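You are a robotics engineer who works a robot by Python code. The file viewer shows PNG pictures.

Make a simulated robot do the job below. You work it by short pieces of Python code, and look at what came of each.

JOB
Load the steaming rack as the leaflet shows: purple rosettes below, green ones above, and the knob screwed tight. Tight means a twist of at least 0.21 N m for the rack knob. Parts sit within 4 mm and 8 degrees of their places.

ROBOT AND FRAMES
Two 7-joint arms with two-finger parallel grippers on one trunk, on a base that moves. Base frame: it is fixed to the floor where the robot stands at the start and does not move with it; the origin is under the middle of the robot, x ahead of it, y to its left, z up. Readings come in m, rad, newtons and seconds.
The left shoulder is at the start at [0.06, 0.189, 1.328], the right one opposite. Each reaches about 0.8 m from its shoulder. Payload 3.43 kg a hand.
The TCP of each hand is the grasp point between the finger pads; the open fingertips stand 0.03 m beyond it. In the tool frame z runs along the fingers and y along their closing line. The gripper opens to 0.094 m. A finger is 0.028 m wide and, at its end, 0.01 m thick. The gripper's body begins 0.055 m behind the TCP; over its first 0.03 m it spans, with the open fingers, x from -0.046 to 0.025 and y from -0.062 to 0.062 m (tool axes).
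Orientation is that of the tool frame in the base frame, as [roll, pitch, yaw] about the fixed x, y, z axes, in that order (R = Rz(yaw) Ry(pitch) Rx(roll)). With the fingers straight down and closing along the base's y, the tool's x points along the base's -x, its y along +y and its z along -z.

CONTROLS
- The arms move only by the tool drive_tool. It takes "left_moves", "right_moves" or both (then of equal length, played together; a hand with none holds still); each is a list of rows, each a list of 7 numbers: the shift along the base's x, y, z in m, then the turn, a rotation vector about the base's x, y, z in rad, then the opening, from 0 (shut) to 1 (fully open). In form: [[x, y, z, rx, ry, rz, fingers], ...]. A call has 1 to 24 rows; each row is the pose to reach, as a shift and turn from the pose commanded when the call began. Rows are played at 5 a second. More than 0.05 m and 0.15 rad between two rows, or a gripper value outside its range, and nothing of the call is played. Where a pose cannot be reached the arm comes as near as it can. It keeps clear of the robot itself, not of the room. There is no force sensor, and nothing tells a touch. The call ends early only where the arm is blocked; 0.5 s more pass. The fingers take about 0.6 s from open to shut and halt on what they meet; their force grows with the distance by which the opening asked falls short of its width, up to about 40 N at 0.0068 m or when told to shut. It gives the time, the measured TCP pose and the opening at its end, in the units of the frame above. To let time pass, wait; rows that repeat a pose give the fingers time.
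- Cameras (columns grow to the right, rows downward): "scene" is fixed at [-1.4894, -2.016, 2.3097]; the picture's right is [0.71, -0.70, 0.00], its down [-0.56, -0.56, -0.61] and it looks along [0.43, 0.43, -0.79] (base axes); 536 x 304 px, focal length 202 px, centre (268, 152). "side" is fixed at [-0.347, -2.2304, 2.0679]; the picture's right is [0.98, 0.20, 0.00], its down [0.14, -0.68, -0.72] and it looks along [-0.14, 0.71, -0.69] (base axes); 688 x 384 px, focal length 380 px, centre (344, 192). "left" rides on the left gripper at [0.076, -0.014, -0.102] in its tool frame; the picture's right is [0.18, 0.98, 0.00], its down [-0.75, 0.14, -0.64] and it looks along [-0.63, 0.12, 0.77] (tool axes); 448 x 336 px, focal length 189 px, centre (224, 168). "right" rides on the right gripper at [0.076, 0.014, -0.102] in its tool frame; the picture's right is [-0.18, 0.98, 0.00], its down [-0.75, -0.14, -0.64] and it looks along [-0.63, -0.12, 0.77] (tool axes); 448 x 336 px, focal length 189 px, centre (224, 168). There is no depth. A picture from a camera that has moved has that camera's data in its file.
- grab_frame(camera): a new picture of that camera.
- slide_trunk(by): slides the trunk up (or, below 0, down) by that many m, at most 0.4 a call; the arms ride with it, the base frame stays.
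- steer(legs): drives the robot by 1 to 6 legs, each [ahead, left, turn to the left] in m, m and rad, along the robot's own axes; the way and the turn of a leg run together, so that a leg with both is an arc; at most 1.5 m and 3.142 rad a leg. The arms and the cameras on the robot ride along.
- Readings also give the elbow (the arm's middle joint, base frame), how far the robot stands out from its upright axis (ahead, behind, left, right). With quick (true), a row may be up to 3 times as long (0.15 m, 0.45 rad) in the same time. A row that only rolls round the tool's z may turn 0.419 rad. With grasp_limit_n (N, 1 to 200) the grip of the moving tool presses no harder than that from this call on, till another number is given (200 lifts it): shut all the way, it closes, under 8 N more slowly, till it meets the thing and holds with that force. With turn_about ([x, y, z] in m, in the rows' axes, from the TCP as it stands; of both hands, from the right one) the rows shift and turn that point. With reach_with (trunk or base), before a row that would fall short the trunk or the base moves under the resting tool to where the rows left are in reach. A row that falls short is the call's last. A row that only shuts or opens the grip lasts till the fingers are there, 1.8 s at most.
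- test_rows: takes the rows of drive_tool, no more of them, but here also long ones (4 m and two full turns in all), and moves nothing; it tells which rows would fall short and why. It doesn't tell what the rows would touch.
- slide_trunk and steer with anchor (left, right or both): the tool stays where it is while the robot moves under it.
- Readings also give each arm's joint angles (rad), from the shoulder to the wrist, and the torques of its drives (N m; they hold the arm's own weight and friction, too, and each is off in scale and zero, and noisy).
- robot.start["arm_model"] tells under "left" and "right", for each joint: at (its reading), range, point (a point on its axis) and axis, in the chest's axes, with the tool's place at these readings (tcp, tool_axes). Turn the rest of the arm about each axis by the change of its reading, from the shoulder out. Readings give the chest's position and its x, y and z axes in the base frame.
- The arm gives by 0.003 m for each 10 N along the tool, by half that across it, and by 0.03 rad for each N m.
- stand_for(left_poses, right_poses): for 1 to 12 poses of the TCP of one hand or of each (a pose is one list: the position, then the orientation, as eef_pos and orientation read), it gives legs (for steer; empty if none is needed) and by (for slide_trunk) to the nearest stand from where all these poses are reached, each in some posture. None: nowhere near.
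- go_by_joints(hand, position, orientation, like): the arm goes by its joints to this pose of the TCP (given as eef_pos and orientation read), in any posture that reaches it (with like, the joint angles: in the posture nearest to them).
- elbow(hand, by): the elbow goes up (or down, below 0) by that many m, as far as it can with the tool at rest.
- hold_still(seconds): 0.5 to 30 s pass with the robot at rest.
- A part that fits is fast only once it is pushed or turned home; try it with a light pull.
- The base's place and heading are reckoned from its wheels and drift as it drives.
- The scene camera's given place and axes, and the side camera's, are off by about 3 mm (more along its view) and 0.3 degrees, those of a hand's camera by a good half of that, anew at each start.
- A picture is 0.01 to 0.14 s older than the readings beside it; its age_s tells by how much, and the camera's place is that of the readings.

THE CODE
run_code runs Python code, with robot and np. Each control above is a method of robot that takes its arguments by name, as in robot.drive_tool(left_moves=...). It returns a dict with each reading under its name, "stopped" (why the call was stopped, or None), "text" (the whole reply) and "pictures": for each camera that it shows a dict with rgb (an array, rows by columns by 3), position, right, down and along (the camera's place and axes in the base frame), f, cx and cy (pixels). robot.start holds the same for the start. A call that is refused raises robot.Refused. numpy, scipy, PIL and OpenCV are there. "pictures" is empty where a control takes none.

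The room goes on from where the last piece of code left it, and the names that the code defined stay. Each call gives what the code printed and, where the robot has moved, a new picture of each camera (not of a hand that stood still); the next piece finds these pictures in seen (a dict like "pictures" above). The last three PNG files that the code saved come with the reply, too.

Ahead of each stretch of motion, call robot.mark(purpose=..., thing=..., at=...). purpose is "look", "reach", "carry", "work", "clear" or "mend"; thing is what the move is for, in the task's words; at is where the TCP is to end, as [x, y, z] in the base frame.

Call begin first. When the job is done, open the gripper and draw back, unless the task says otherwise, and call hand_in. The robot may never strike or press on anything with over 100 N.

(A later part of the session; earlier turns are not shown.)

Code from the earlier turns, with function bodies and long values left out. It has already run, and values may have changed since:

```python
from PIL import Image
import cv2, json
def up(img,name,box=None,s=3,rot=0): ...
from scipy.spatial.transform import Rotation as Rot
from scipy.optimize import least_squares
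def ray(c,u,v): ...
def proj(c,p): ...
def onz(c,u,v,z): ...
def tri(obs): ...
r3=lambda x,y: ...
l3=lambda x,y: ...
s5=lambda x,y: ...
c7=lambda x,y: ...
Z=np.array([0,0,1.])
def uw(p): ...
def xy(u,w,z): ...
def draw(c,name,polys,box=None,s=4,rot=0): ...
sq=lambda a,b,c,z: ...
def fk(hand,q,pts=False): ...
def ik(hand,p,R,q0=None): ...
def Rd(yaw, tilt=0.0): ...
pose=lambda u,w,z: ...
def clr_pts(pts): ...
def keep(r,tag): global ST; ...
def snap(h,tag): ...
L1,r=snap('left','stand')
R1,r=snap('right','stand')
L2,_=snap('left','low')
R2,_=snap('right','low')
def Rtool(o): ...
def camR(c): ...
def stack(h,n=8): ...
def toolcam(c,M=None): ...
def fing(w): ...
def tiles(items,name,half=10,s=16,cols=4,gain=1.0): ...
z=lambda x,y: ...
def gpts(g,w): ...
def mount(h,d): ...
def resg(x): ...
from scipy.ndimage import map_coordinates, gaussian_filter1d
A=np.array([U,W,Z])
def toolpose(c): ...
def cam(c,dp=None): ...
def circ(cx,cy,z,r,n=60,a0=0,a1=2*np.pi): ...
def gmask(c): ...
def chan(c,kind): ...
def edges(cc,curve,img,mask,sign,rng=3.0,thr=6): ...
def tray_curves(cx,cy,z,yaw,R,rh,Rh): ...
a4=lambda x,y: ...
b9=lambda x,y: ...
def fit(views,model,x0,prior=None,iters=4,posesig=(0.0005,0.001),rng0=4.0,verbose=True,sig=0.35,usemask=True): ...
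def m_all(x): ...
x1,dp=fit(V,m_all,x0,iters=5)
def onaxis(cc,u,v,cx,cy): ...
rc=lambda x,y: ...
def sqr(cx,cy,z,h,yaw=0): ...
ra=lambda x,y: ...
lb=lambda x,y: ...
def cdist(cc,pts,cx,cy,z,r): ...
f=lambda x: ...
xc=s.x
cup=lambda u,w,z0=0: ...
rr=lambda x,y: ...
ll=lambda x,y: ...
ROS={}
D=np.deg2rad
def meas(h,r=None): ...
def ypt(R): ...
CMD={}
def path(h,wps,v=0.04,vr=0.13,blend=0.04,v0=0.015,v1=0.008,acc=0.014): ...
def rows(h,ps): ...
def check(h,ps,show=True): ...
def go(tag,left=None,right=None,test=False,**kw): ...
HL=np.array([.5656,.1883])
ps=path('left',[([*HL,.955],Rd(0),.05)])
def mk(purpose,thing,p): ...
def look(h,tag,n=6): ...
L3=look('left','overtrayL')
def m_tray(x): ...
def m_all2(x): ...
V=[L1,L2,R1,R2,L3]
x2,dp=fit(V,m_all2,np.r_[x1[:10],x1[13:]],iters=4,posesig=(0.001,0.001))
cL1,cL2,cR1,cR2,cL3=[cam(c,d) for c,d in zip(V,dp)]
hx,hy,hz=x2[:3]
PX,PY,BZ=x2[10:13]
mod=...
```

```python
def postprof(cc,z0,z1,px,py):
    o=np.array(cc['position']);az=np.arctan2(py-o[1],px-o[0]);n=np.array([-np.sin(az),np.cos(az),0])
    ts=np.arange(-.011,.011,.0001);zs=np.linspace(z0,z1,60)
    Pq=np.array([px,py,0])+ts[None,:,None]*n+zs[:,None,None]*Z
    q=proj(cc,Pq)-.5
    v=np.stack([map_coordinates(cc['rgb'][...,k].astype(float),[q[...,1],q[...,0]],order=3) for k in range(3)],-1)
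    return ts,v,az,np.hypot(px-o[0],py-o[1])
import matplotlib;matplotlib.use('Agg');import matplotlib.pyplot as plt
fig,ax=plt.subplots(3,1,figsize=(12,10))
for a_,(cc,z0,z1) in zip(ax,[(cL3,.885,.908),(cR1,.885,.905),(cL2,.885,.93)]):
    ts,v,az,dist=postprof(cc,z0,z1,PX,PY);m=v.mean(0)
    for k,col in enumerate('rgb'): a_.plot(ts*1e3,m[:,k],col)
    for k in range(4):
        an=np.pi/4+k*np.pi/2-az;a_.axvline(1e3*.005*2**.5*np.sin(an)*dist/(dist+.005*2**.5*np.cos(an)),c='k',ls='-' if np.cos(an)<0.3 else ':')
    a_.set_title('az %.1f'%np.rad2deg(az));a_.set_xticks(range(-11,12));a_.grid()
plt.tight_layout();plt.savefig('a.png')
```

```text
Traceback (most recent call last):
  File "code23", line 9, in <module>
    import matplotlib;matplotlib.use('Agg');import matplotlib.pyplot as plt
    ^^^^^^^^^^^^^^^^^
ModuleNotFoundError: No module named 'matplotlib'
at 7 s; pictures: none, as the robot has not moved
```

```python
def plotpost(items,name,px,py):
    im=np.full((330*len(items),1100,3),255,np.uint8)
    for i,(cc,z0,z1) in enumerate(items):
        ts,v,az,dist=postprof(cc,z0,z1,px,py);m=v.mean(0)
        im[330*i:330*i+60]=np.clip(cv2.resize(v,(1100,60))*1.5,0,255)
        X=lambda t:(t+.011)*5e4
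        for t in range(-10,11): cv2.line(im,(int(X(t/1e3)),330*i+60),(int(X(t/1e3)),330*i+325),(225,225,225),1);cv2.putText(im,str(t),(int(X(t/1e3))-8,330*i+325),0,.4,(0,0,0))
        for k,col in enumerate([(255,0,0),(0,160,0),(0,0,255)]): cv2.polylines(im,[np.c_[X(ts),330*i+360-m[:,k]*1.8].astype(np.int32)],False,col,1,cv2.LINE_AA)
        for k in range(4):
            an=np.pi/4+k*np.pi/2-az;t=.005*2**.5*np.sin(an)*dist/(dist+.005*2**.5*np.cos(an))
            if np.cos(an)<.75: cv2.line(im,(int(X(t)),330*i+40),(int(X(t)),330*i+310),(0,0,0),1)
        print(np.rad2deg(az),dist)
    Image.fromarray(im).save(name)
plotpost([(cL3,.885,.908),(cR1,.885,.905),(cL2,.885,.93)],'a.png',PX,PY)
```

```text
-52.481009844047655 0.21218739535052694
49.20339038179246 0.39868055528947516
1.4363875919580609 0.18589643618149088
at 7 s; pictures: a.png
```

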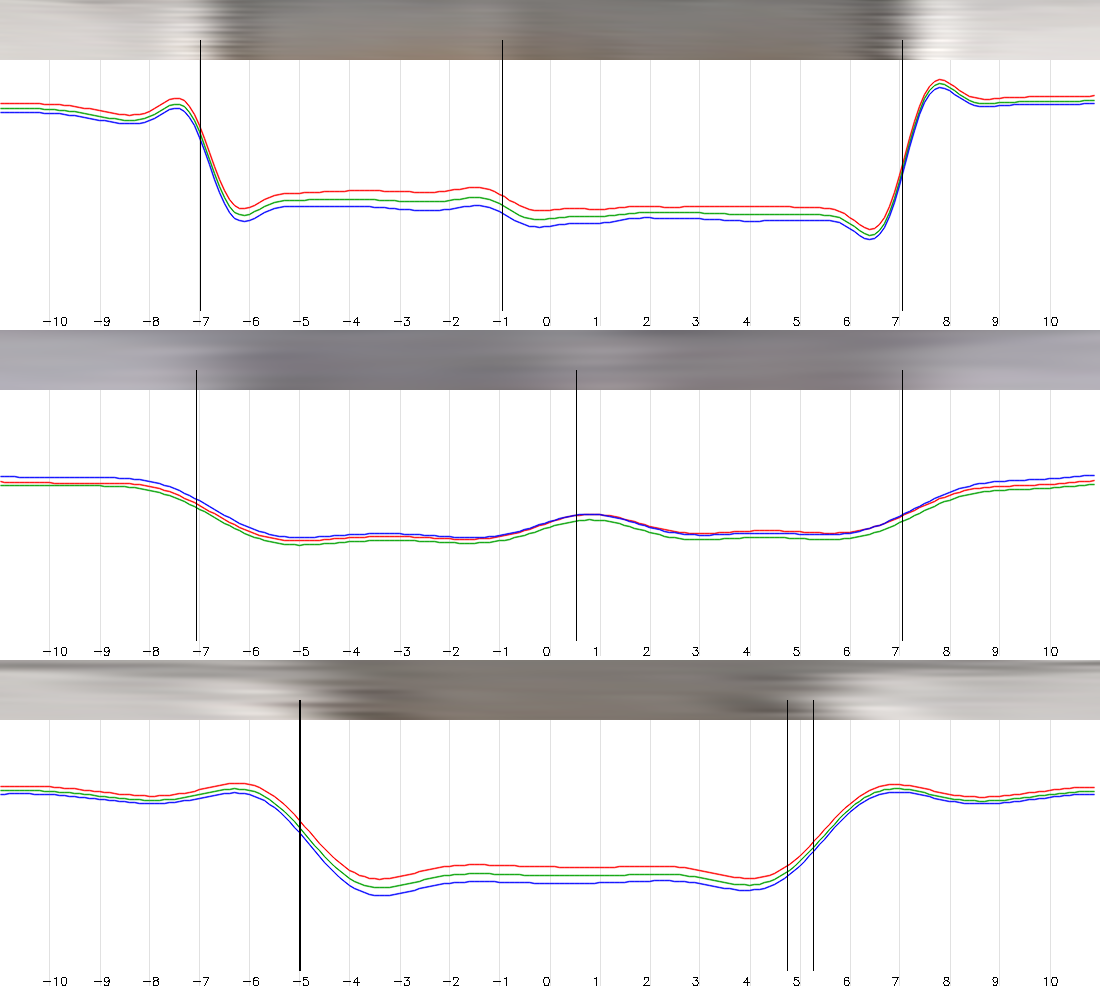

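```python
def grip(h,ps,w,n=1):
    """append rows that only set the opening"""
    p,R,g=ps[-1] if ps else CMD[h]
    return list(ps)+[(p,R,w/0.094)]*n
ps=path('left',[([.5662,.1863,.8934],Rd(D(-0.2)),.036)],v0=.02,v1=.007,acc=.01)
ps=grip('left',ps,0)
r=go('grip trayL',left=ps,grasp_limit_n=35)
L4=look('left','griptrayL')
xt,d=fit([L4],m_tray,np.array([hx,hy,hz,0]),posesig=(1e-5,1e-5))
draw(cam(L4),'a.png',[c for c,_,_ in m_tray(xt)]+[circ(xt[0],xt[1],xt[2]+.018,.012)],box=(30,0,420,230),s=4,rot=180)
```

```text
grip trayL left t 9.5 at [0.5654 0.1885 0.8936] err mm [-0.8  2.2  0.2] ypt [-0.26 -0.06  0.15] w 0.0229 chest z 1.178
griptrayL left camera says tool at [0.5635 0.1881 0.8929] [-0.32 -0.11  0.13]
x [0.564  0.1883 0.8536 0.0027]
sd [0.0001 0.0001 0.0001 0.0014]
n 137 rms px 0.19415900967253188
pose corr (mm, mrad)
 [[ 0.  0.  0.  0. -0. -0.]]
at 10 s; pictures: scene, left, side, a.png
```

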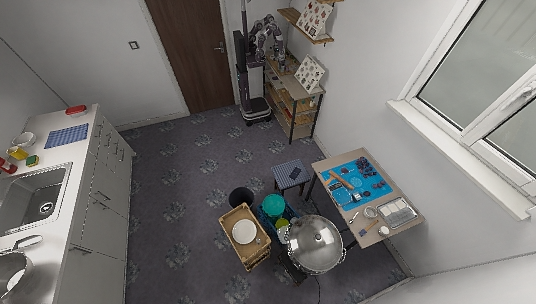

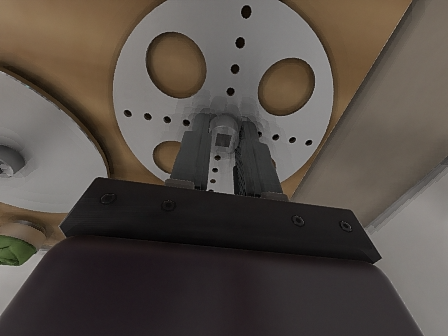

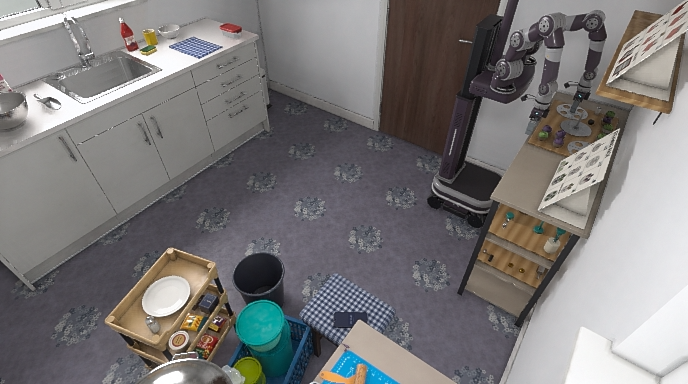

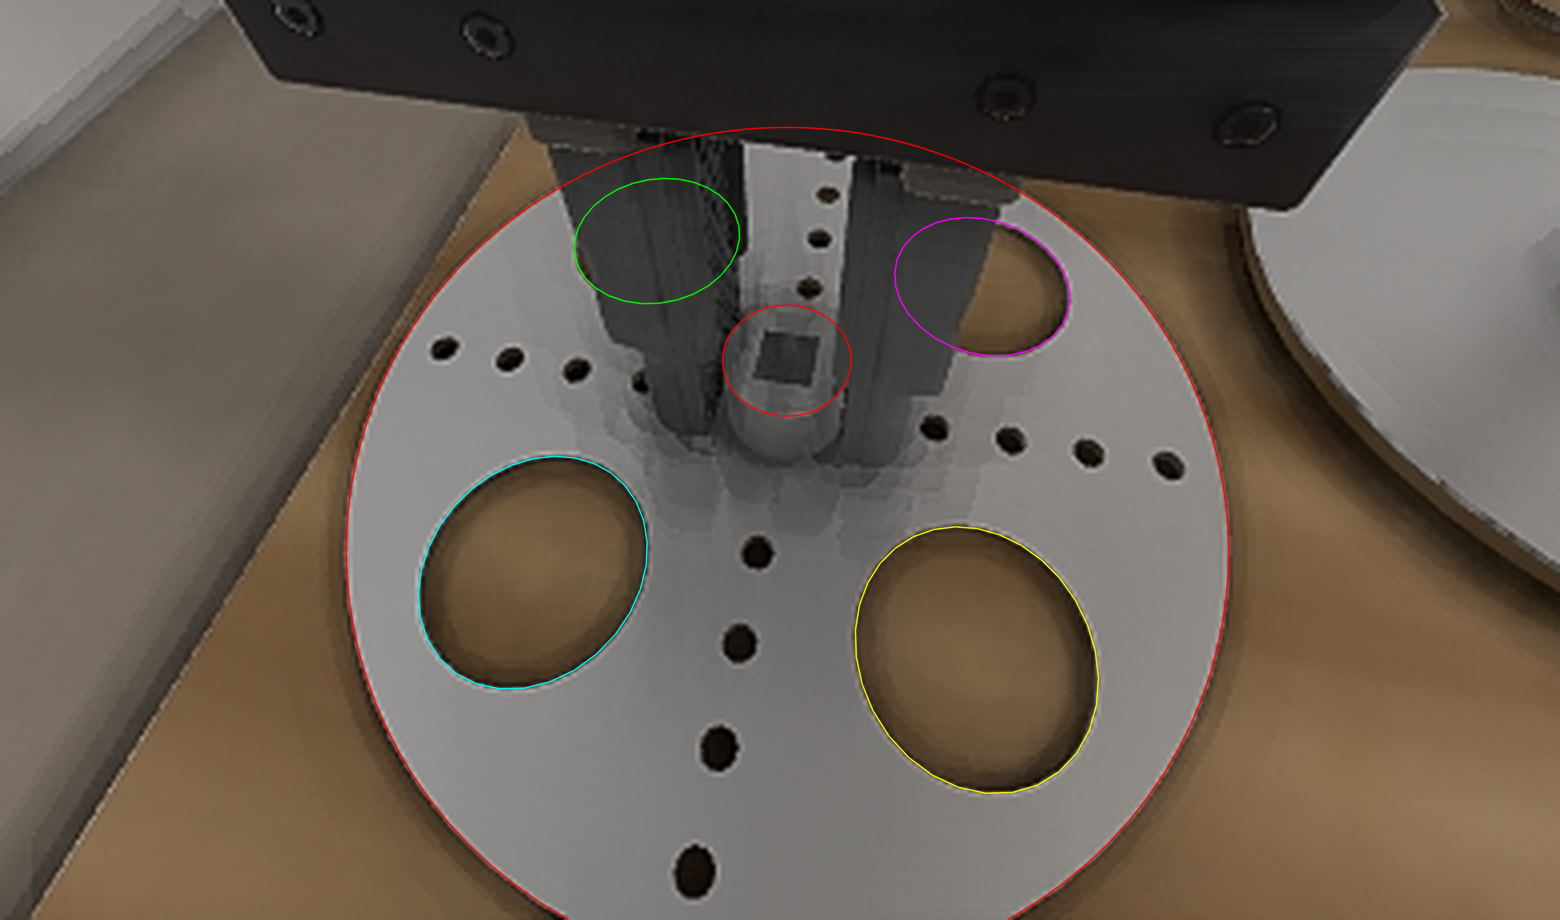

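```python
mk('carry','lower tray',[PX,PY,.919])
ps=path('left',[([.568,.180,1.03],None,None),([.6216,.0063,1.03],None,None),([.6216,.0063,1.020],None,None)],blend=[.07,.02],v0=.01,v1=.006,acc=.012)
for p,R,g in ps: print(p,'gap to post %.3f'%(np.hypot(p[0]-PX,p[1]-PY)-.092),'bottom-tip %.3f'%(p[2]-.042-.971))
w,e=check('left',ps)
if w>.065 and e<.05:
    r=go('tray over post',left=ps)
    L5=look('left','trayoverpost')
    up(L5['rgb'],'a.png',box=(30,0,420,230),s=4,rot=180)
```

```text
[0.5663 0.1859 0.9027] gap to post 0.094 bottom-tip -0.110
[0.5666 0.1849 0.9232] gap to post 0.093 bottom-tip -0.090
[0.567  0.1835 0.9549] gap to post 0.091 bottom-tip -0.058
[0.5689 0.1772 0.9915] gap to post 0.085 bottom-tip -0.021
[0.5758 0.1549 1.0197] gap to post 0.061 bottom-tip 0.007
[0.5863 0.1209 1.0296] gap to post 0.026 bottom-tip 0.017
[0.5973 0.0852 1.03  ] gap to post -0.012 bottom-tip 0.017
[0.6083 0.0495 1.03  ] gap to post -0.049 bottom-tip 0.017
[0.6165 0.0227 1.0299] gap to post -0.077 bottom-tip 0.017
[0.6212 0.0077 1.0253] gap to post -0.091 bottom-tip 0.012
[0.6216 0.0063 1.02  ] gap to post -0.090 bottom-tip 0.007
left 11 rows; wall shelf clearance 0.082; ik err 0.00 q end [-0.42  0.65  0.1   1.63 -0.    0.76  0.42]
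tray over post left t 12.2 at [0.6207 0.0049 1.0205] err mm [-0.9 -1.4  0.5] ypt [-0.26 -0.17  0.15] w 0.0229 chest z 1.1761
trayoverpost left camera says tool at [0.62   0.0048 1.0203] [-0.26 -0.16  0.06]
at 12 s; pictures: scene, left, side, a.png
```

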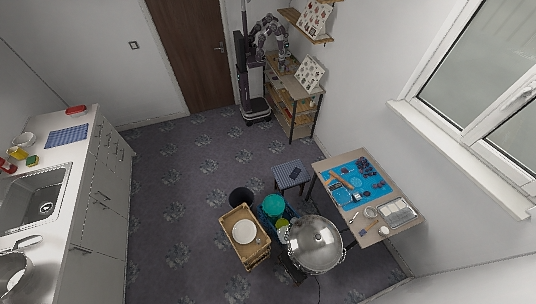

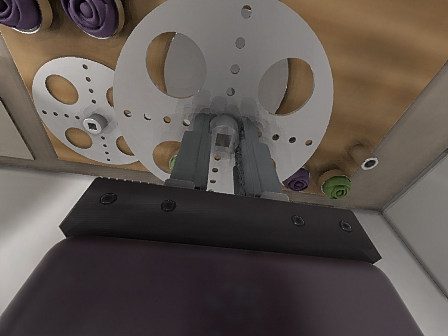

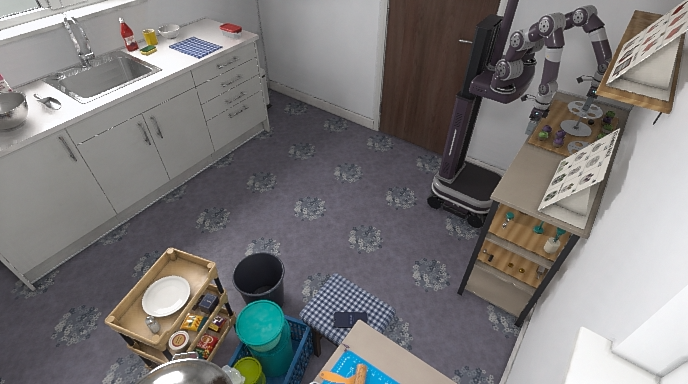

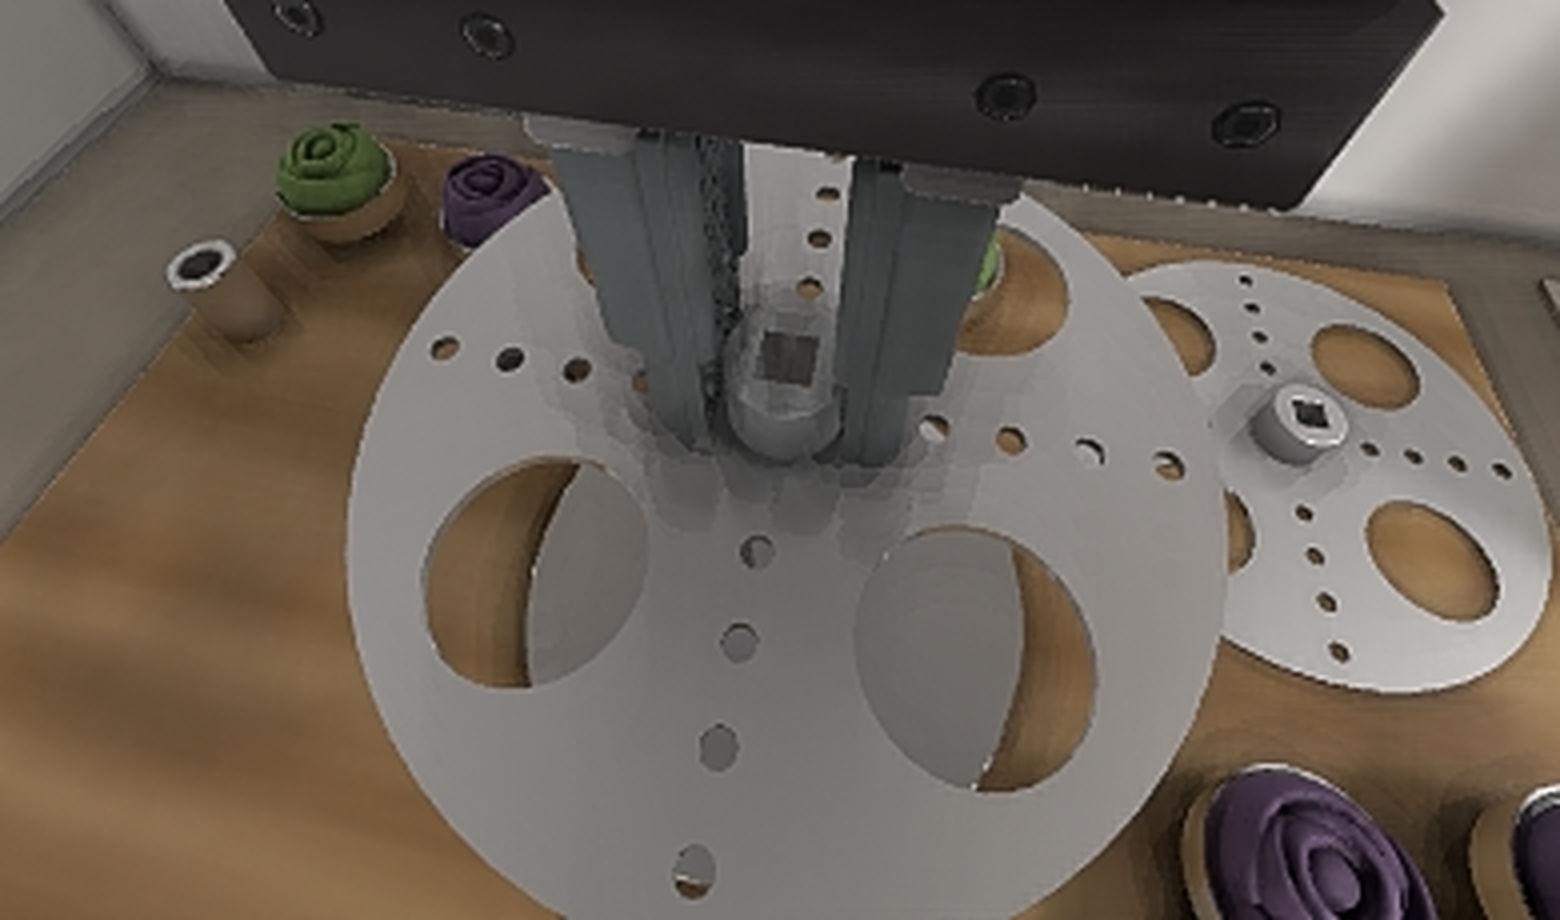

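```python
def traymask(c,cc,cx,cy,z,yaw):
    m=np.zeros(c['rgb'].shape[:2],np.uint8);cs=tray_curves(cx,cy,z,yaw,.0865,.0185,.055)
    for i,(cu,_) in enumerate(cs): cv2.fillPoly(m,[np.round((proj(cc,cu)-.5)*8).astype(np.int32)],1 if i==0 else 0,8,3)
    return m>0
def m_tray_tilt(x):
    R=Rot.from_rotvec([x[4],x[5],0]).as_matrix();o=np.array(x[:3])
    return [((c-o)@R.T+o,s,'sat') for c,s in tray_curves(x[0],x[1],x[2],x[3],.085,.02,.0547)]
p5,R5=toolpose(L5)
xh,_=fit([L5],m_tray_tilt,np.r_[p5+[.0005,.0002,-.0393],0,0,0],posesig=(1e-6,1e-6),rng0=2.5)
print('held rel tool',xh[:3]-p5)
L5['extra']=traymask(L5,cam(L5),*xh[:4])
def m_sc(x):
    cs=[(c,s,'b') for c,s in tray_curves(x[0],x[1],x[2],x[3],.0848,.0199,.0546)]
    return cs+[(circ(x[4],x[5],x[6],.0802,240),1,'b')]
V2=[L1,L2,R1,R2,L3,L5]
xs,dps=fit(V2,m_sc,np.array([x2[7],x2[8],x2[2],x2[9],PX,PY,BZ]),posesig=(.001,.001),prior=lambda x:[(x[2]-x2[2])/.0003,(x[6]-x[2]-(BZ-x2[2]))/.0003])
d=dps[-1];Rc=Rot.from_rotvec(d[3:]).as_matrix()
hub=p5+d[:3]+Rc@(xh[:3]-p5)
print('hub',hub,'post',xs[4:7],'offset mm',(hub[:2]-xs[4:6])*1e3,'tray yaw',np.rad2deg(xh[3]+d[5]),'tilt',np.rad2deg(xh[4:6]+d[3:5]))
draw(cam(L5,d),'a.png',[c for c,_,_ in m_sc(xs)],box=(20,0,350,180),s=4.8,rot=180)
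```

```text
x [ 0.6203  0.005   0.981   0.0055 -0.0018 -0.0093]
sd [0.0001 0.0001 0.0001 0.0026 0.0037 0.0049]
n 100 rms px 0.41843651311816993
pose corr (mm, mrad)
 [[ 0.  0.  0.  0. -0. -0.]]
held rel tool [ 0.0003  0.0002 -0.0393]
x [ 0.7082 -0.1718  0.8547 -0.002   0.6212  0.0085  0.8607]
sd [0.0005 0.0005 0.0003 0.0027 0.0005 0.0004 0.0003]
n 1136 rms px 0.20522812729971052
pose corr (mm, mrad)
 [[ 0.71 -0.98  0.66 -0.22 -0.06 -0.47]
 [ 0.14 -0.29  0.57  0.19  0.01  0.01]
 [-0.78  1.14 -0.57 -0.5   1.03  0.24]
 [-1.35  0.15 -1.57 -0.58  0.49  0.45]
 [ 0.86  0.27  0.38 -0.27 -0.13 -0.18]
 [ 0.42 -0.29  0.66  1.12  0.26  0.89]]
hub [0.6207 0.0047 0.9817] post [0.6212 0.0085 0.8607] offset mm [-0.4687 -3.7379] tray yaw 0.3662099178857949 tilt [-0.0415 -0.5182]
at 12 s; pictures: a.png
```

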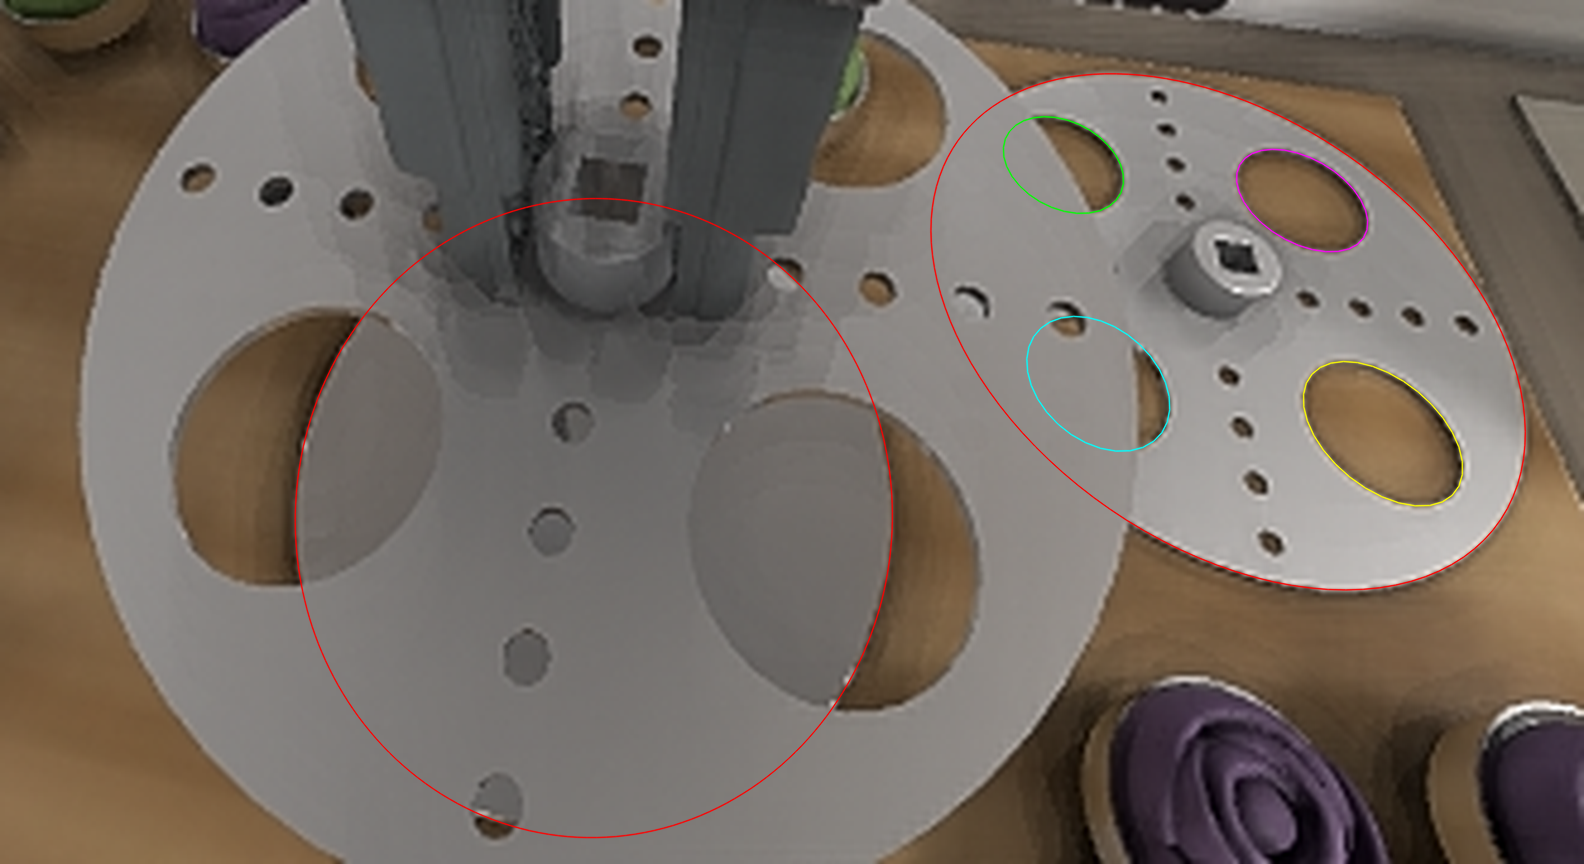

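```python
def nudge(h,d,n=2,R=None,g=None):
    p,R0,g0=CMD[h];d=np.array(d,float)
    R=R0 if R is None else R;rv=Rot.from_matrix(R@R0.T).as_rotvec()
    return [(p+d*(i+1)/n,Rot.from_rotvec(rv*(i+1)/n).as_matrix()@R0,g0 if g is None else g) for i in range(n)]
PX,PY,BZ=xs[4:7];TR=xs[:4].copy()
def held_offset(c,rel,yaw):
    p,R=toolpose(c);c['extra']=traymask(c,cam(c),*(p+rel),yaw)
    x,d=fit([c],lambda x:m_sc(np.r_[TR,PX,PY,BZ]),np.zeros(1),posesig=(.002,.0007),prior=lambda x:x*1e3,verbose=False,rng0=3)
    d=d[0];hub=p+d[:3]+Rot.from_rotvec(d[3:]).as_matrix()@rel
    print('pose corr',d*1e3,'hub',hub,'offset mm',(hub[:2]-[PX,PY])*1e3);return hub,d
REL=xh[:3]-p5
held_offset(L5,REL,.005)
r=go('align',left=nudge('left',[.0004,.0034,-.004],2))
L6=look('left','align');hub,d=held_offset(L6,REL,.005)
```

```text
pose corr [ 0.4679 -0.1927  0.5802  0.7009  0.2173  0.5437] hub [0.6208 0.0048 0.9816] offset mm [-0.4141 -3.6562]
align left t 12.9 at [0.6205 0.0094 1.016 ] err mm [-1.5 -0.3  0. ] ypt [-0.26 -0.06  0.15] w 0.0229 chest z 1.1761
align left camera says tool at [0.6204 0.0098 1.0161] [-0.27 -0.17 -0.03]
pose corr [ 0.7807 -0.5766  0.0173  0.6483  0.1509  0.4499] hub [0.6215 0.0094 0.9768] offset mm [0.3074 0.9313]
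at 13 s; pictures: scene, left, side
```

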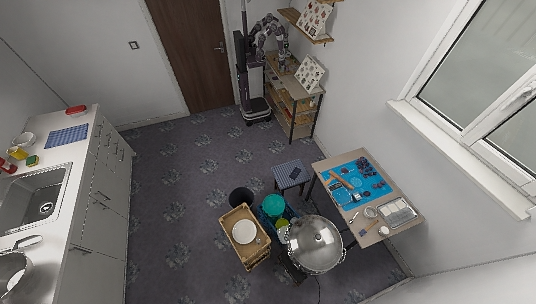

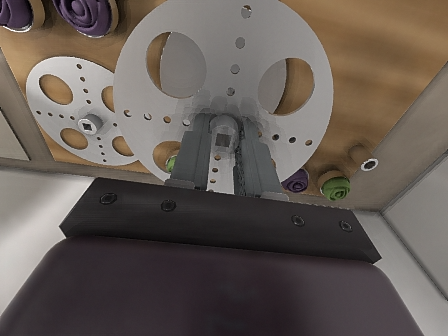

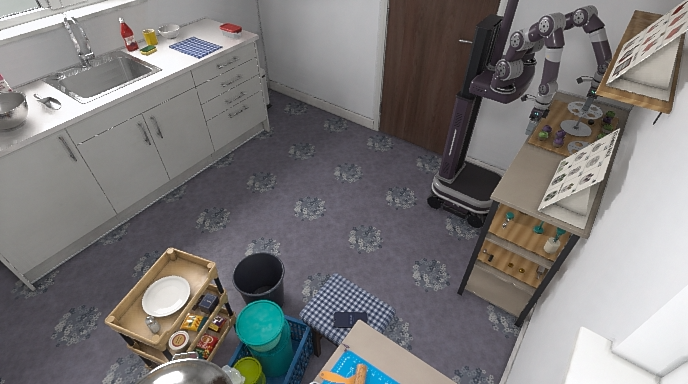

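```python
r=go('pilot',left=nudge('left',[-.0002,-.0006,-.015],3))
L7=look('left','pilot');hub,d=held_offset(L7,REL,.005)
up(L7['rgb'],'a.png',box=(195,105,255,165),s=14,rot=180)
```

```text
pilot left t 14.0 at [0.6223 0.0074 1.0006] err mm [ 0.5 -1.7 -0.4] ypt [-0.26 -0.06  0.15] w 0.0229 chest z 1.1761
pilot left camera says tool at [0.6215 0.0085 1.0018] [-0.31 -0.19  0.1 ]
pose corr [ 0.4706 -0.4058  0.2058  0.4828  0.1123  0.6561] hub [0.6223 0.0083 0.9627] offset mm [ 1.1614 -0.1725]
at 14 s; pictures: scene, left, side, a.png
```

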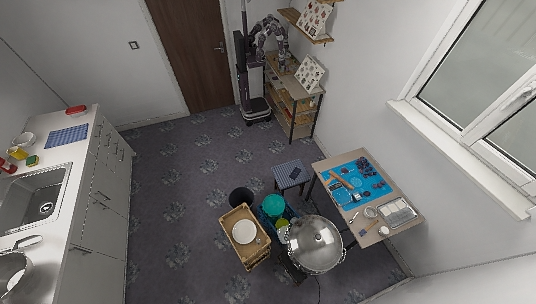

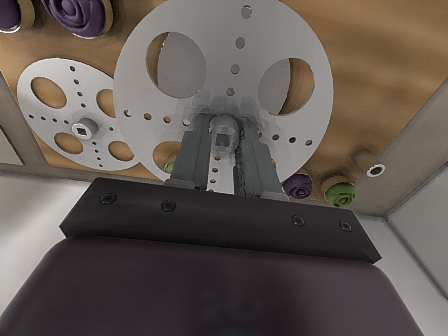

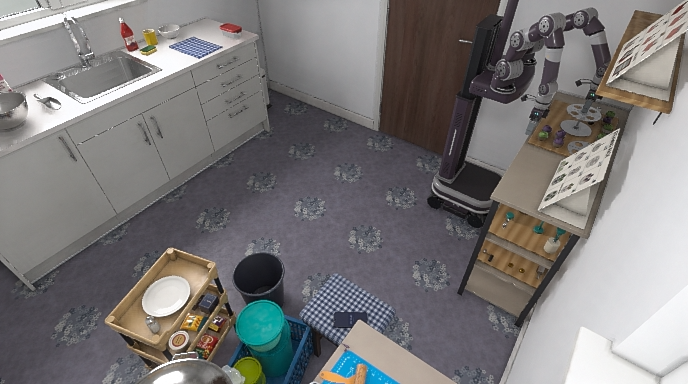

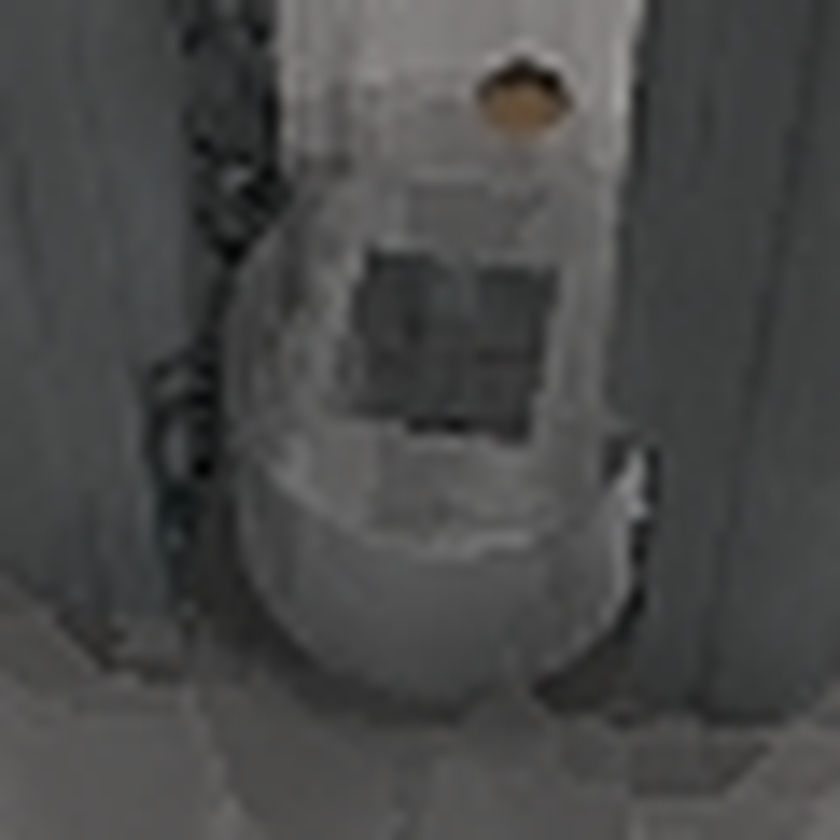

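```python
p,R,g=CMD['left']
ps=[(p+[-.0008,.0001,-.002],R,g),(p+[-.0008,.0001,-.005],R,g),(p+[-.0008,.0001,-.009],R,g)]
r=go('enter',left=ps)
L8=look('left','enter');hub,d=held_offset(L8,REL,.005)
p8,_=toolpose(L8);ex=L8.pop('extra')
xh,_=fit([L8],m_tray_tilt,np.r_[p8+REL,0,0,0],posesig=(1e-6,1e-6),rng0=2.5);print('rel',xh[:3]-p8)
print(r['left_joint torques'])
up(L8['rgb'],'a.png',box=(195,105,255,165),s=14,rot=180)
```

```text
enter left t 15.5 at [0.6203 0.0079 0.9934] err mm [-0.7 -1.3  1.4] ypt [-0.26 -0.06  0.09] w 0.0229 chest z 1.1761
enter left camera says tool at [0.6198 0.0087 0.993 ] [-0.28 -0.19 -0.05]
pose corr [ 0.795   0.3507  0.1395  0.4111 -0.0642  0.3706] hub [0.6209 0.0093 0.9539] offset mm [-0.24    0.7959]
x [ 0.6202  0.0088  0.954   0.0041 -0.0042 -0.0058]
sd [0.0001 0.0001 0.0002 0.0025 0.0038 0.0049]
n 101 rms px 0.40797936862688094
pose corr (mm, mrad)
 [[ 0.  0.  0.  0. -0.  0.]]
rel [ 0.0004  0.0001 -0.0391]
[0.95, -22.1, -9.64, -4.71, -0.11, 0.38, 0.03]
at 15 s; pictures: scene, left, side, a.png
```

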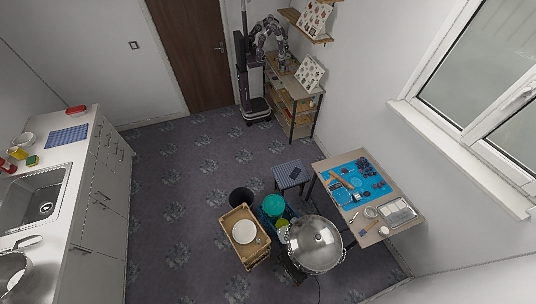

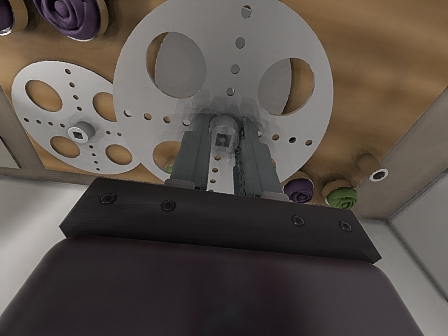

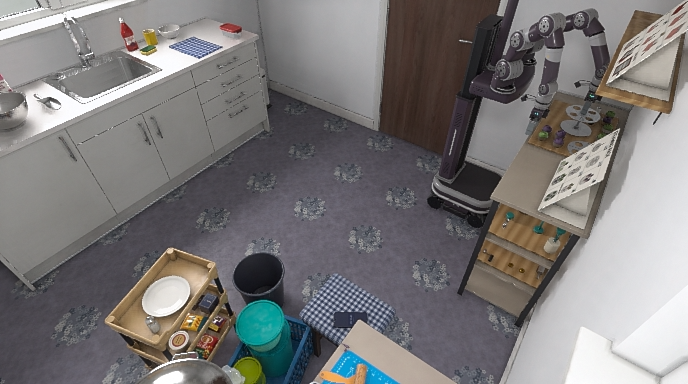

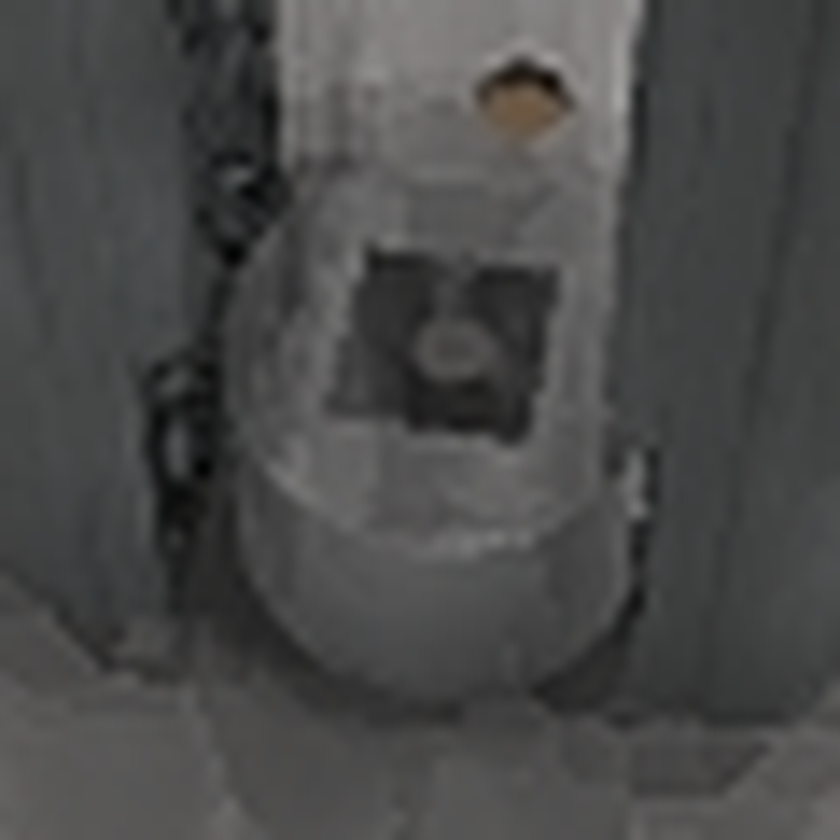

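```python
r=go('slide1',left=nudge('left',[0,-.0004,-.012],2))
p,_=meas('left');print(r['left_joint torques'])
if p[2]-CMD['left'][0][2]<.0025:
    tgt=CMD['left'][0].copy();tgt[2]=.9185
    r=go('slide2',left=path('left',[(tgt,None,None)],v=.014,v0=.01,v1=.004,acc=.004))
    print(r['left_joint torques'])
L9=look('left','seated')
p9,_=toolpose(L9)
xh,_=fit([L9],m_tray_tilt,np.r_[p9+REL,0,0,0],posesig=(1e-6,1e-6),rng0=2.5);print('rel',xh[:3]-p9)
up(L9['rgb'],'a.png',box=(30,0,420,230),s=4,rot=180)
```

```text
slide1 left t 16.3 at [0.6214 0.008  0.9805] err mm [ 0.4 -0.8  0.5] ypt [-0.26  0.06  0.09] w 0.0229 chest z 1.1762
[0.7, -20.44, -9.24, -4.88, -0.1, 0.54, -0.02]
slide2 left t 17.8 at [0.6202 0.009  0.9202] err mm [-0.8  0.2  1.7] ypt [-0.26  0.11  0.03] w 0.0229 chest z 1.1766
[-0.82, -20.15, -7.89, -2.66, 0.26, 0.95, -0.02]
seated left camera says tool at [0.6197 0.009  0.9182] [-0.3   0.12  0.07]
x [ 0.6202  0.0092  0.8791  0.0052 -0.0015 -0.0099]
sd [0.0001 0.0001 0.0001 0.002  0.003  0.0041]
n 110 rms px 0.39300650737612014
pose corr (mm, mrad)
 [[ 0.  0.  0.  0. -0.  0.]]
rel [ 0.0005  0.0002 -0.039 ]
at 18 s; pictures: scene, left, side, a.png
```

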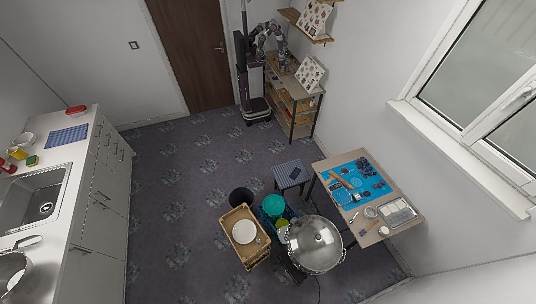

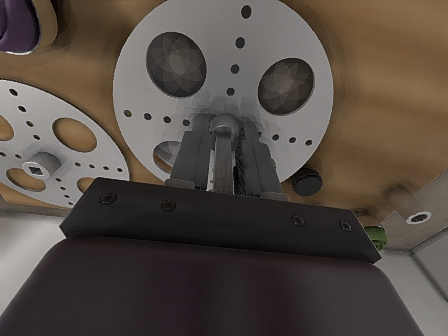

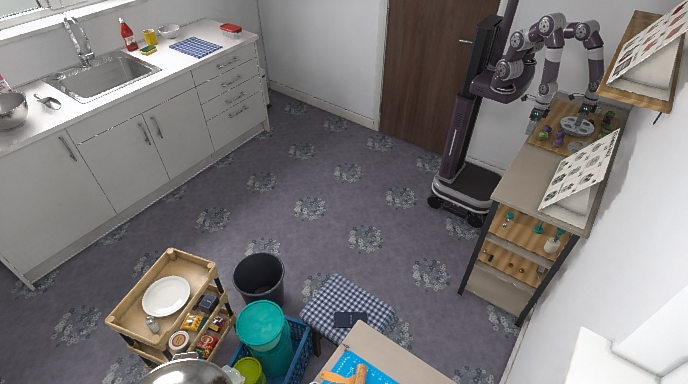

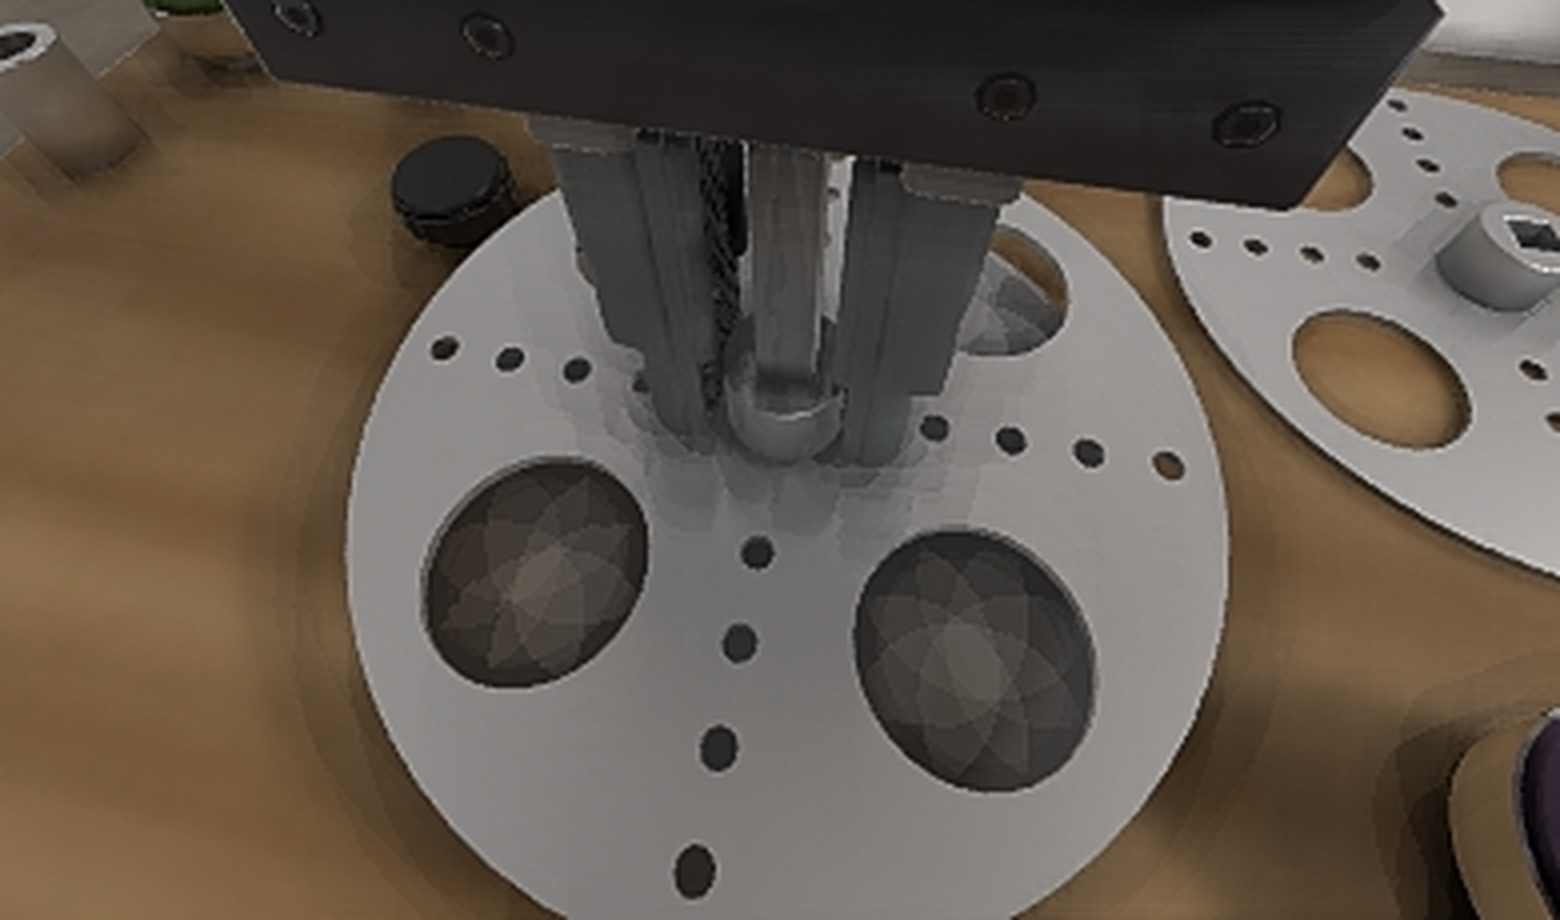

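```python
CV={'L1':cam(L1,dps[0]),'L2':cam(L2,dps[1]),'R1':cam(R1,dps[2]),'R2':cam(R2,dps[3]),'L3':cam(L3,dps[4]),'L5':cam(L5,dps[5])}
for n,c in (('L6',L6),('L7',L7),('L8',L8)):
    _,d=held_offset(c,REL,.005);CV[n]=cam(c,d)
ZB=0.852;RIMZ=xc[2];RIMR=.0243
def colch(c,col):
    a=c['rgb'].astype(float)+3;s=a.sum(-1)
    return 600*((a[...,2]-a[...,1])/s if col=='p' else (a[...,1]-a[...,0])/s)
def cupfit(ccs,x0,col,zfree=False,span=75,rng=(5,3,2,2),r=RIMR,usemask=True,quiet=False):
    x=np.array(x0,float)
    for rg in rng:
        E=[]
        for cc in ccs:
            o=cc['position'];az=np.arctan2(o[1]-x[1],o[0]-x[0]);m=gmask(cc) if usemask else None
            if m is not None and 'extra' in cc: m=m|cc['extra']
            e=edges(cc,circ(*x,r,41,az-D(span),az+D(span)),colch(cc,col),m,1,rng=rg,thr=4)
            if len(e): E.append((cc,az,e))
        def res(y):
            y=np.r_[y[:2],y[2] if zfree else x0[2]];out=[]
            for cc,az,e in E:
                q=proj(cc,circ(*y,r,41,az-D(span),az+D(span))[e[:,0].astype(int)]);out.append(((q-e[:,1:3])*e[:,3:5]).sum(1))
            return np.concatenate(out)
        s=least_squares(res,x,x_scale=1e-3,loss='soft_l1',f_scale=.4);x=np.r_[s.x[:2],s.x[2] if zfree else x0[2]]
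    if not quiet: print('  cup',x,'n',len(s.fun),'rms %.2f'%np.sqrt(np.mean(s.fun**2)))
    return x
l5=lambda x,y:(CV['L5'],420-x/4,230-y/4)
ll=lambda x,y:(CV['L1'],370-x/4,190-y/4);rr=lambda x,y:(CV['R1'],448-x/6,200-y/6)
ROS['g2']=tri([ll(564,78),rr(278,112)])[0];ROS['p']=tri([ll(447,85),rr(58,175),l5(486,178)])[0]
ROS['g1']=onz(*l5(320,147),.894);ROS['g3']=onz(*ll(730,112),.894)
CUP={}
for n,vs in dict(pA=['L1','L2','R1','R2'],pB=['L1','L2','R2','L5','L8'],pC=['L1','L2','L5'],gF=['L1','L2','R1'],g2=['L1','R1','R2'],g3=['L1','L3','R2'],p=['L1','R1'],g1=['L5','L6']).items():
    print(n,ROS[n])
    for v in vs: cupfit([CV[v]],[*ROS[n][:2],RIMZ],n[0])
    CUP[n]=cupfit([CV[v] for v in vs],[*ROS[n][:2],RIMZ],n[0])
cupc=lambda p:[circ(p[0],p[1],p[2],RIMR),circ(p[0],p[1],p[2]-.0163,RIMR)]
allc=sum([cupc(p) for p in CUP.values()],[])
draw(CV['L1'],'a.png',allc,box=(40,0,370,190),s=4.5,rot=180)
draw(CV['L5'],'b.png',allc,box=(270,130,400,210),s=10,rot=180)
```

```text
pose corr [ 0.7807 -0.5766  0.0173  0.6483  0.1509  0.4499] hub [0.6215 0.0094 0.9768] offset mm [0.3074 0.9313]
pose corr [ 0.4706 -0.4058  0.2058  0.4828  0.1123  0.6561] hub [0.6223 0.0083 0.9627] offset mm [ 1.1614 -0.1725]
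pose corr [ 0.795   0.3507  0.1395  0.4111 -0.0642  0.3706] hub [0.6209 0.0093 0.9539] offset mm [-0.24    0.7959]
pA [ 0.4975 -0.1285  0.8924]
  cup [ 0.4978 -0.1301  0.8779] n 41 rms 0.34
  cup [ 0.498  -0.131   0.8779] n 41 rms 0.45
  cup [ 0.497  -0.129   0.8779] n 41 rms 0.34
  cup [ 0.4971 -0.1294  0.8779] n 41 rms 0.60
  cup [ 0.4977 -0.1304  0.8779] n 164 rms 0.53
pB [ 0.5697 -0.1334  0.8936]
  cup [ 0.5697 -0.1363  0.8779] n 41 rms 0.19
  cup [ 0.5702 -0.1363  0.8779] n 30 rms 0.22
Traceback (most recent call last):
  File "code32", line 33, in <module>
    for v in vs: cupfit([CV[v]],[*ROS[n][:2],RIMZ],n[0])
                 ~~~~~~^^^^^^^^^^^^^^^^^^^^^^^^^^^^^^^^^
  File "code32", line 23, in cupfit
    s=least_squares(res,x,x_scale=1e-3,loss='soft_l1',f_scale=.4);x=np.r_[s.x[:2],s.x[2] if zfree else x0[2]]
  File "code32", line 22, in res
    return np.concatenate(out)
           ~~~~~~~~~~~~~~^^^^^
ValueError: need at least one array to concatenate
at 18 s; pictures: none, as the robot has not moved
```

```python
for r_ in (.0243,.0237,.023):
    print(r_,[cupfit([CV[v]],[*ROS['pA'][:2],RIMZ],'p',r=r_,quiet=True)[:2] for v in ['L1','L2','R1','R2']])
RIMR=.0237
for n,vs in dict(pA=['L1','L2','R1','R2'],pB=['L1','L2','L5','L8'],pC=['L1','L2','L5'],gF=['L1','L2','R1'],g2=['L1','R1','R2'],g3=['L1','L3','R2'],p=['L1','R1'],g1=['L5','L6']).items():
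    print(n,ROS[n])
    for v in vs:
        try: cupfit([CV[v]],[*ROS[n][:2],RIMZ],n[0],r=RIMR)
        except ValueError: print('  hidden',v)
    CUP[n]=cupfit([CV[v] for v in vs],[*ROS[n][:2],RIMZ],n[0],r=RIMR)
cupc=lambda p:[circ(p[0],p[1],p[2],.0245),circ(p[0],p[1],p[2]-.0163,.0243)]
allc=sum([cupc(p) for p in CUP.values()],[])
draw(CV['L1'],'a.png',allc,box=(40,0,370,190),s=4.5,rot=180)
draw(CV['L5'],'b.png',allc,box=(270,130,400,210),s=10,rot=180)
```

```text
0.0243 [array([ 0.4978, -0.1301]), array([ 0.498, -0.131]), array([ 0.497, -0.129]), array([ 0.4971, -0.1294])]
0.0237 [array([ 0.4975, -0.1294]), array([ 0.4978, -0.1303]), array([ 0.4966, -0.1296]), array([ 0.4966, -0.13  ])]
0.023 [array([ 0.4969, -0.1287]), array([ 0.4974, -0.1296]), array([ 0.496 , -0.1303]), array([ 0.4959, -0.1306])]
pA [ 0.4975 -0.1285  0.8924]
  cup [ 0.4975 -0.1294  0.8779] n 41 rms 0.34
  cup [ 0.4978 -0.1303  0.8779] n 41 rms 0.45
  cup [ 0.4966 -0.1296  0.8779] n 41 rms 0.25
  cup [ 0.4966 -0.13    0.8779] n 41 rms 0.48
  cup [ 0.497  -0.1301  0.8779] n 164 rms 0.48
pB [ 0.5697 -0.1334  0.8936]
  cup [ 0.5691 -0.1357  0.8779] n 41 rms 0.20
  cup [ 0.5695 -0.136   0.8779] n 30 rms 0.19
  cup [ 0.5697 -0.1359  0.8779] n 24 rms 0.33
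  cup [ 0.5696 -0.1358  0.8779] n 23 rms 0.28
  cup [ 0.5695 -0.1358  0.8779] n 118 rms 0.26
pC [ 0.5815 -0.2138  0.8917]
  cup [ 0.578  -0.2115  0.8779] n 41 rms 0.24
  cup [ 0.578  -0.2114  0.8779] n 41 rms 0.24
  cup [ 0.5801 -0.2115  0.8779] n 22 rms 0.22
  cup [ 0.5785 -0.2112  0.8779] n 103 rms 0.48
gF [ 0.4945 -0.1999  0.8949]
  cup [ 0.4959 -0.1977  0.8779] n 41 rms 0.69
  cup [ 0.4956 -0.1989  0.8779] n 41 rms 0.76
  cup [ 0.4942 -0.199   0.8779] n 41 rms 0.31
  cup [ 0.4945 -0.199   0.8779] n 123 rms 0.52
g2 [0.7629 0.0769 0.898 ]
  cup [0.7632 0.0792 0.8779] n 41 rms 0.15
  hidden R1
  hidden R2
  cup [0.763  0.0793 0.8779] n 52 rms 0.17
g3 [ 0.7563 -0.0356  0.894 ]
  cup [ 0.7535 -0.037   0.8779] n 41 rms 0.16
  hidden L3
  hidden R2
  cup [ 0.7535 -0.037   0.8779] n 41 rms 0.16
p [0.7478 0.156  0.8928]
  cup [0.7461 0.1563 0.8779] n 41 rms 0.19
  cup [0.7458 0.1569 0.8779] n 41 rms 0.12
  cup [0.7459 0.1567 0.8779] n 82 rms 0.19
g1 [0.7528 0.2373 0.894 ]
  cup [0.7496 0.2357 0.8779] n 41 rms 0.42
  cup [0.7504 0.2352 0.8779] n 41 rms 0.42
  cup [0.75   0.2355 0.8779] n 82 rms 0.44
at 18 s; pictures: a.png, b.png
```

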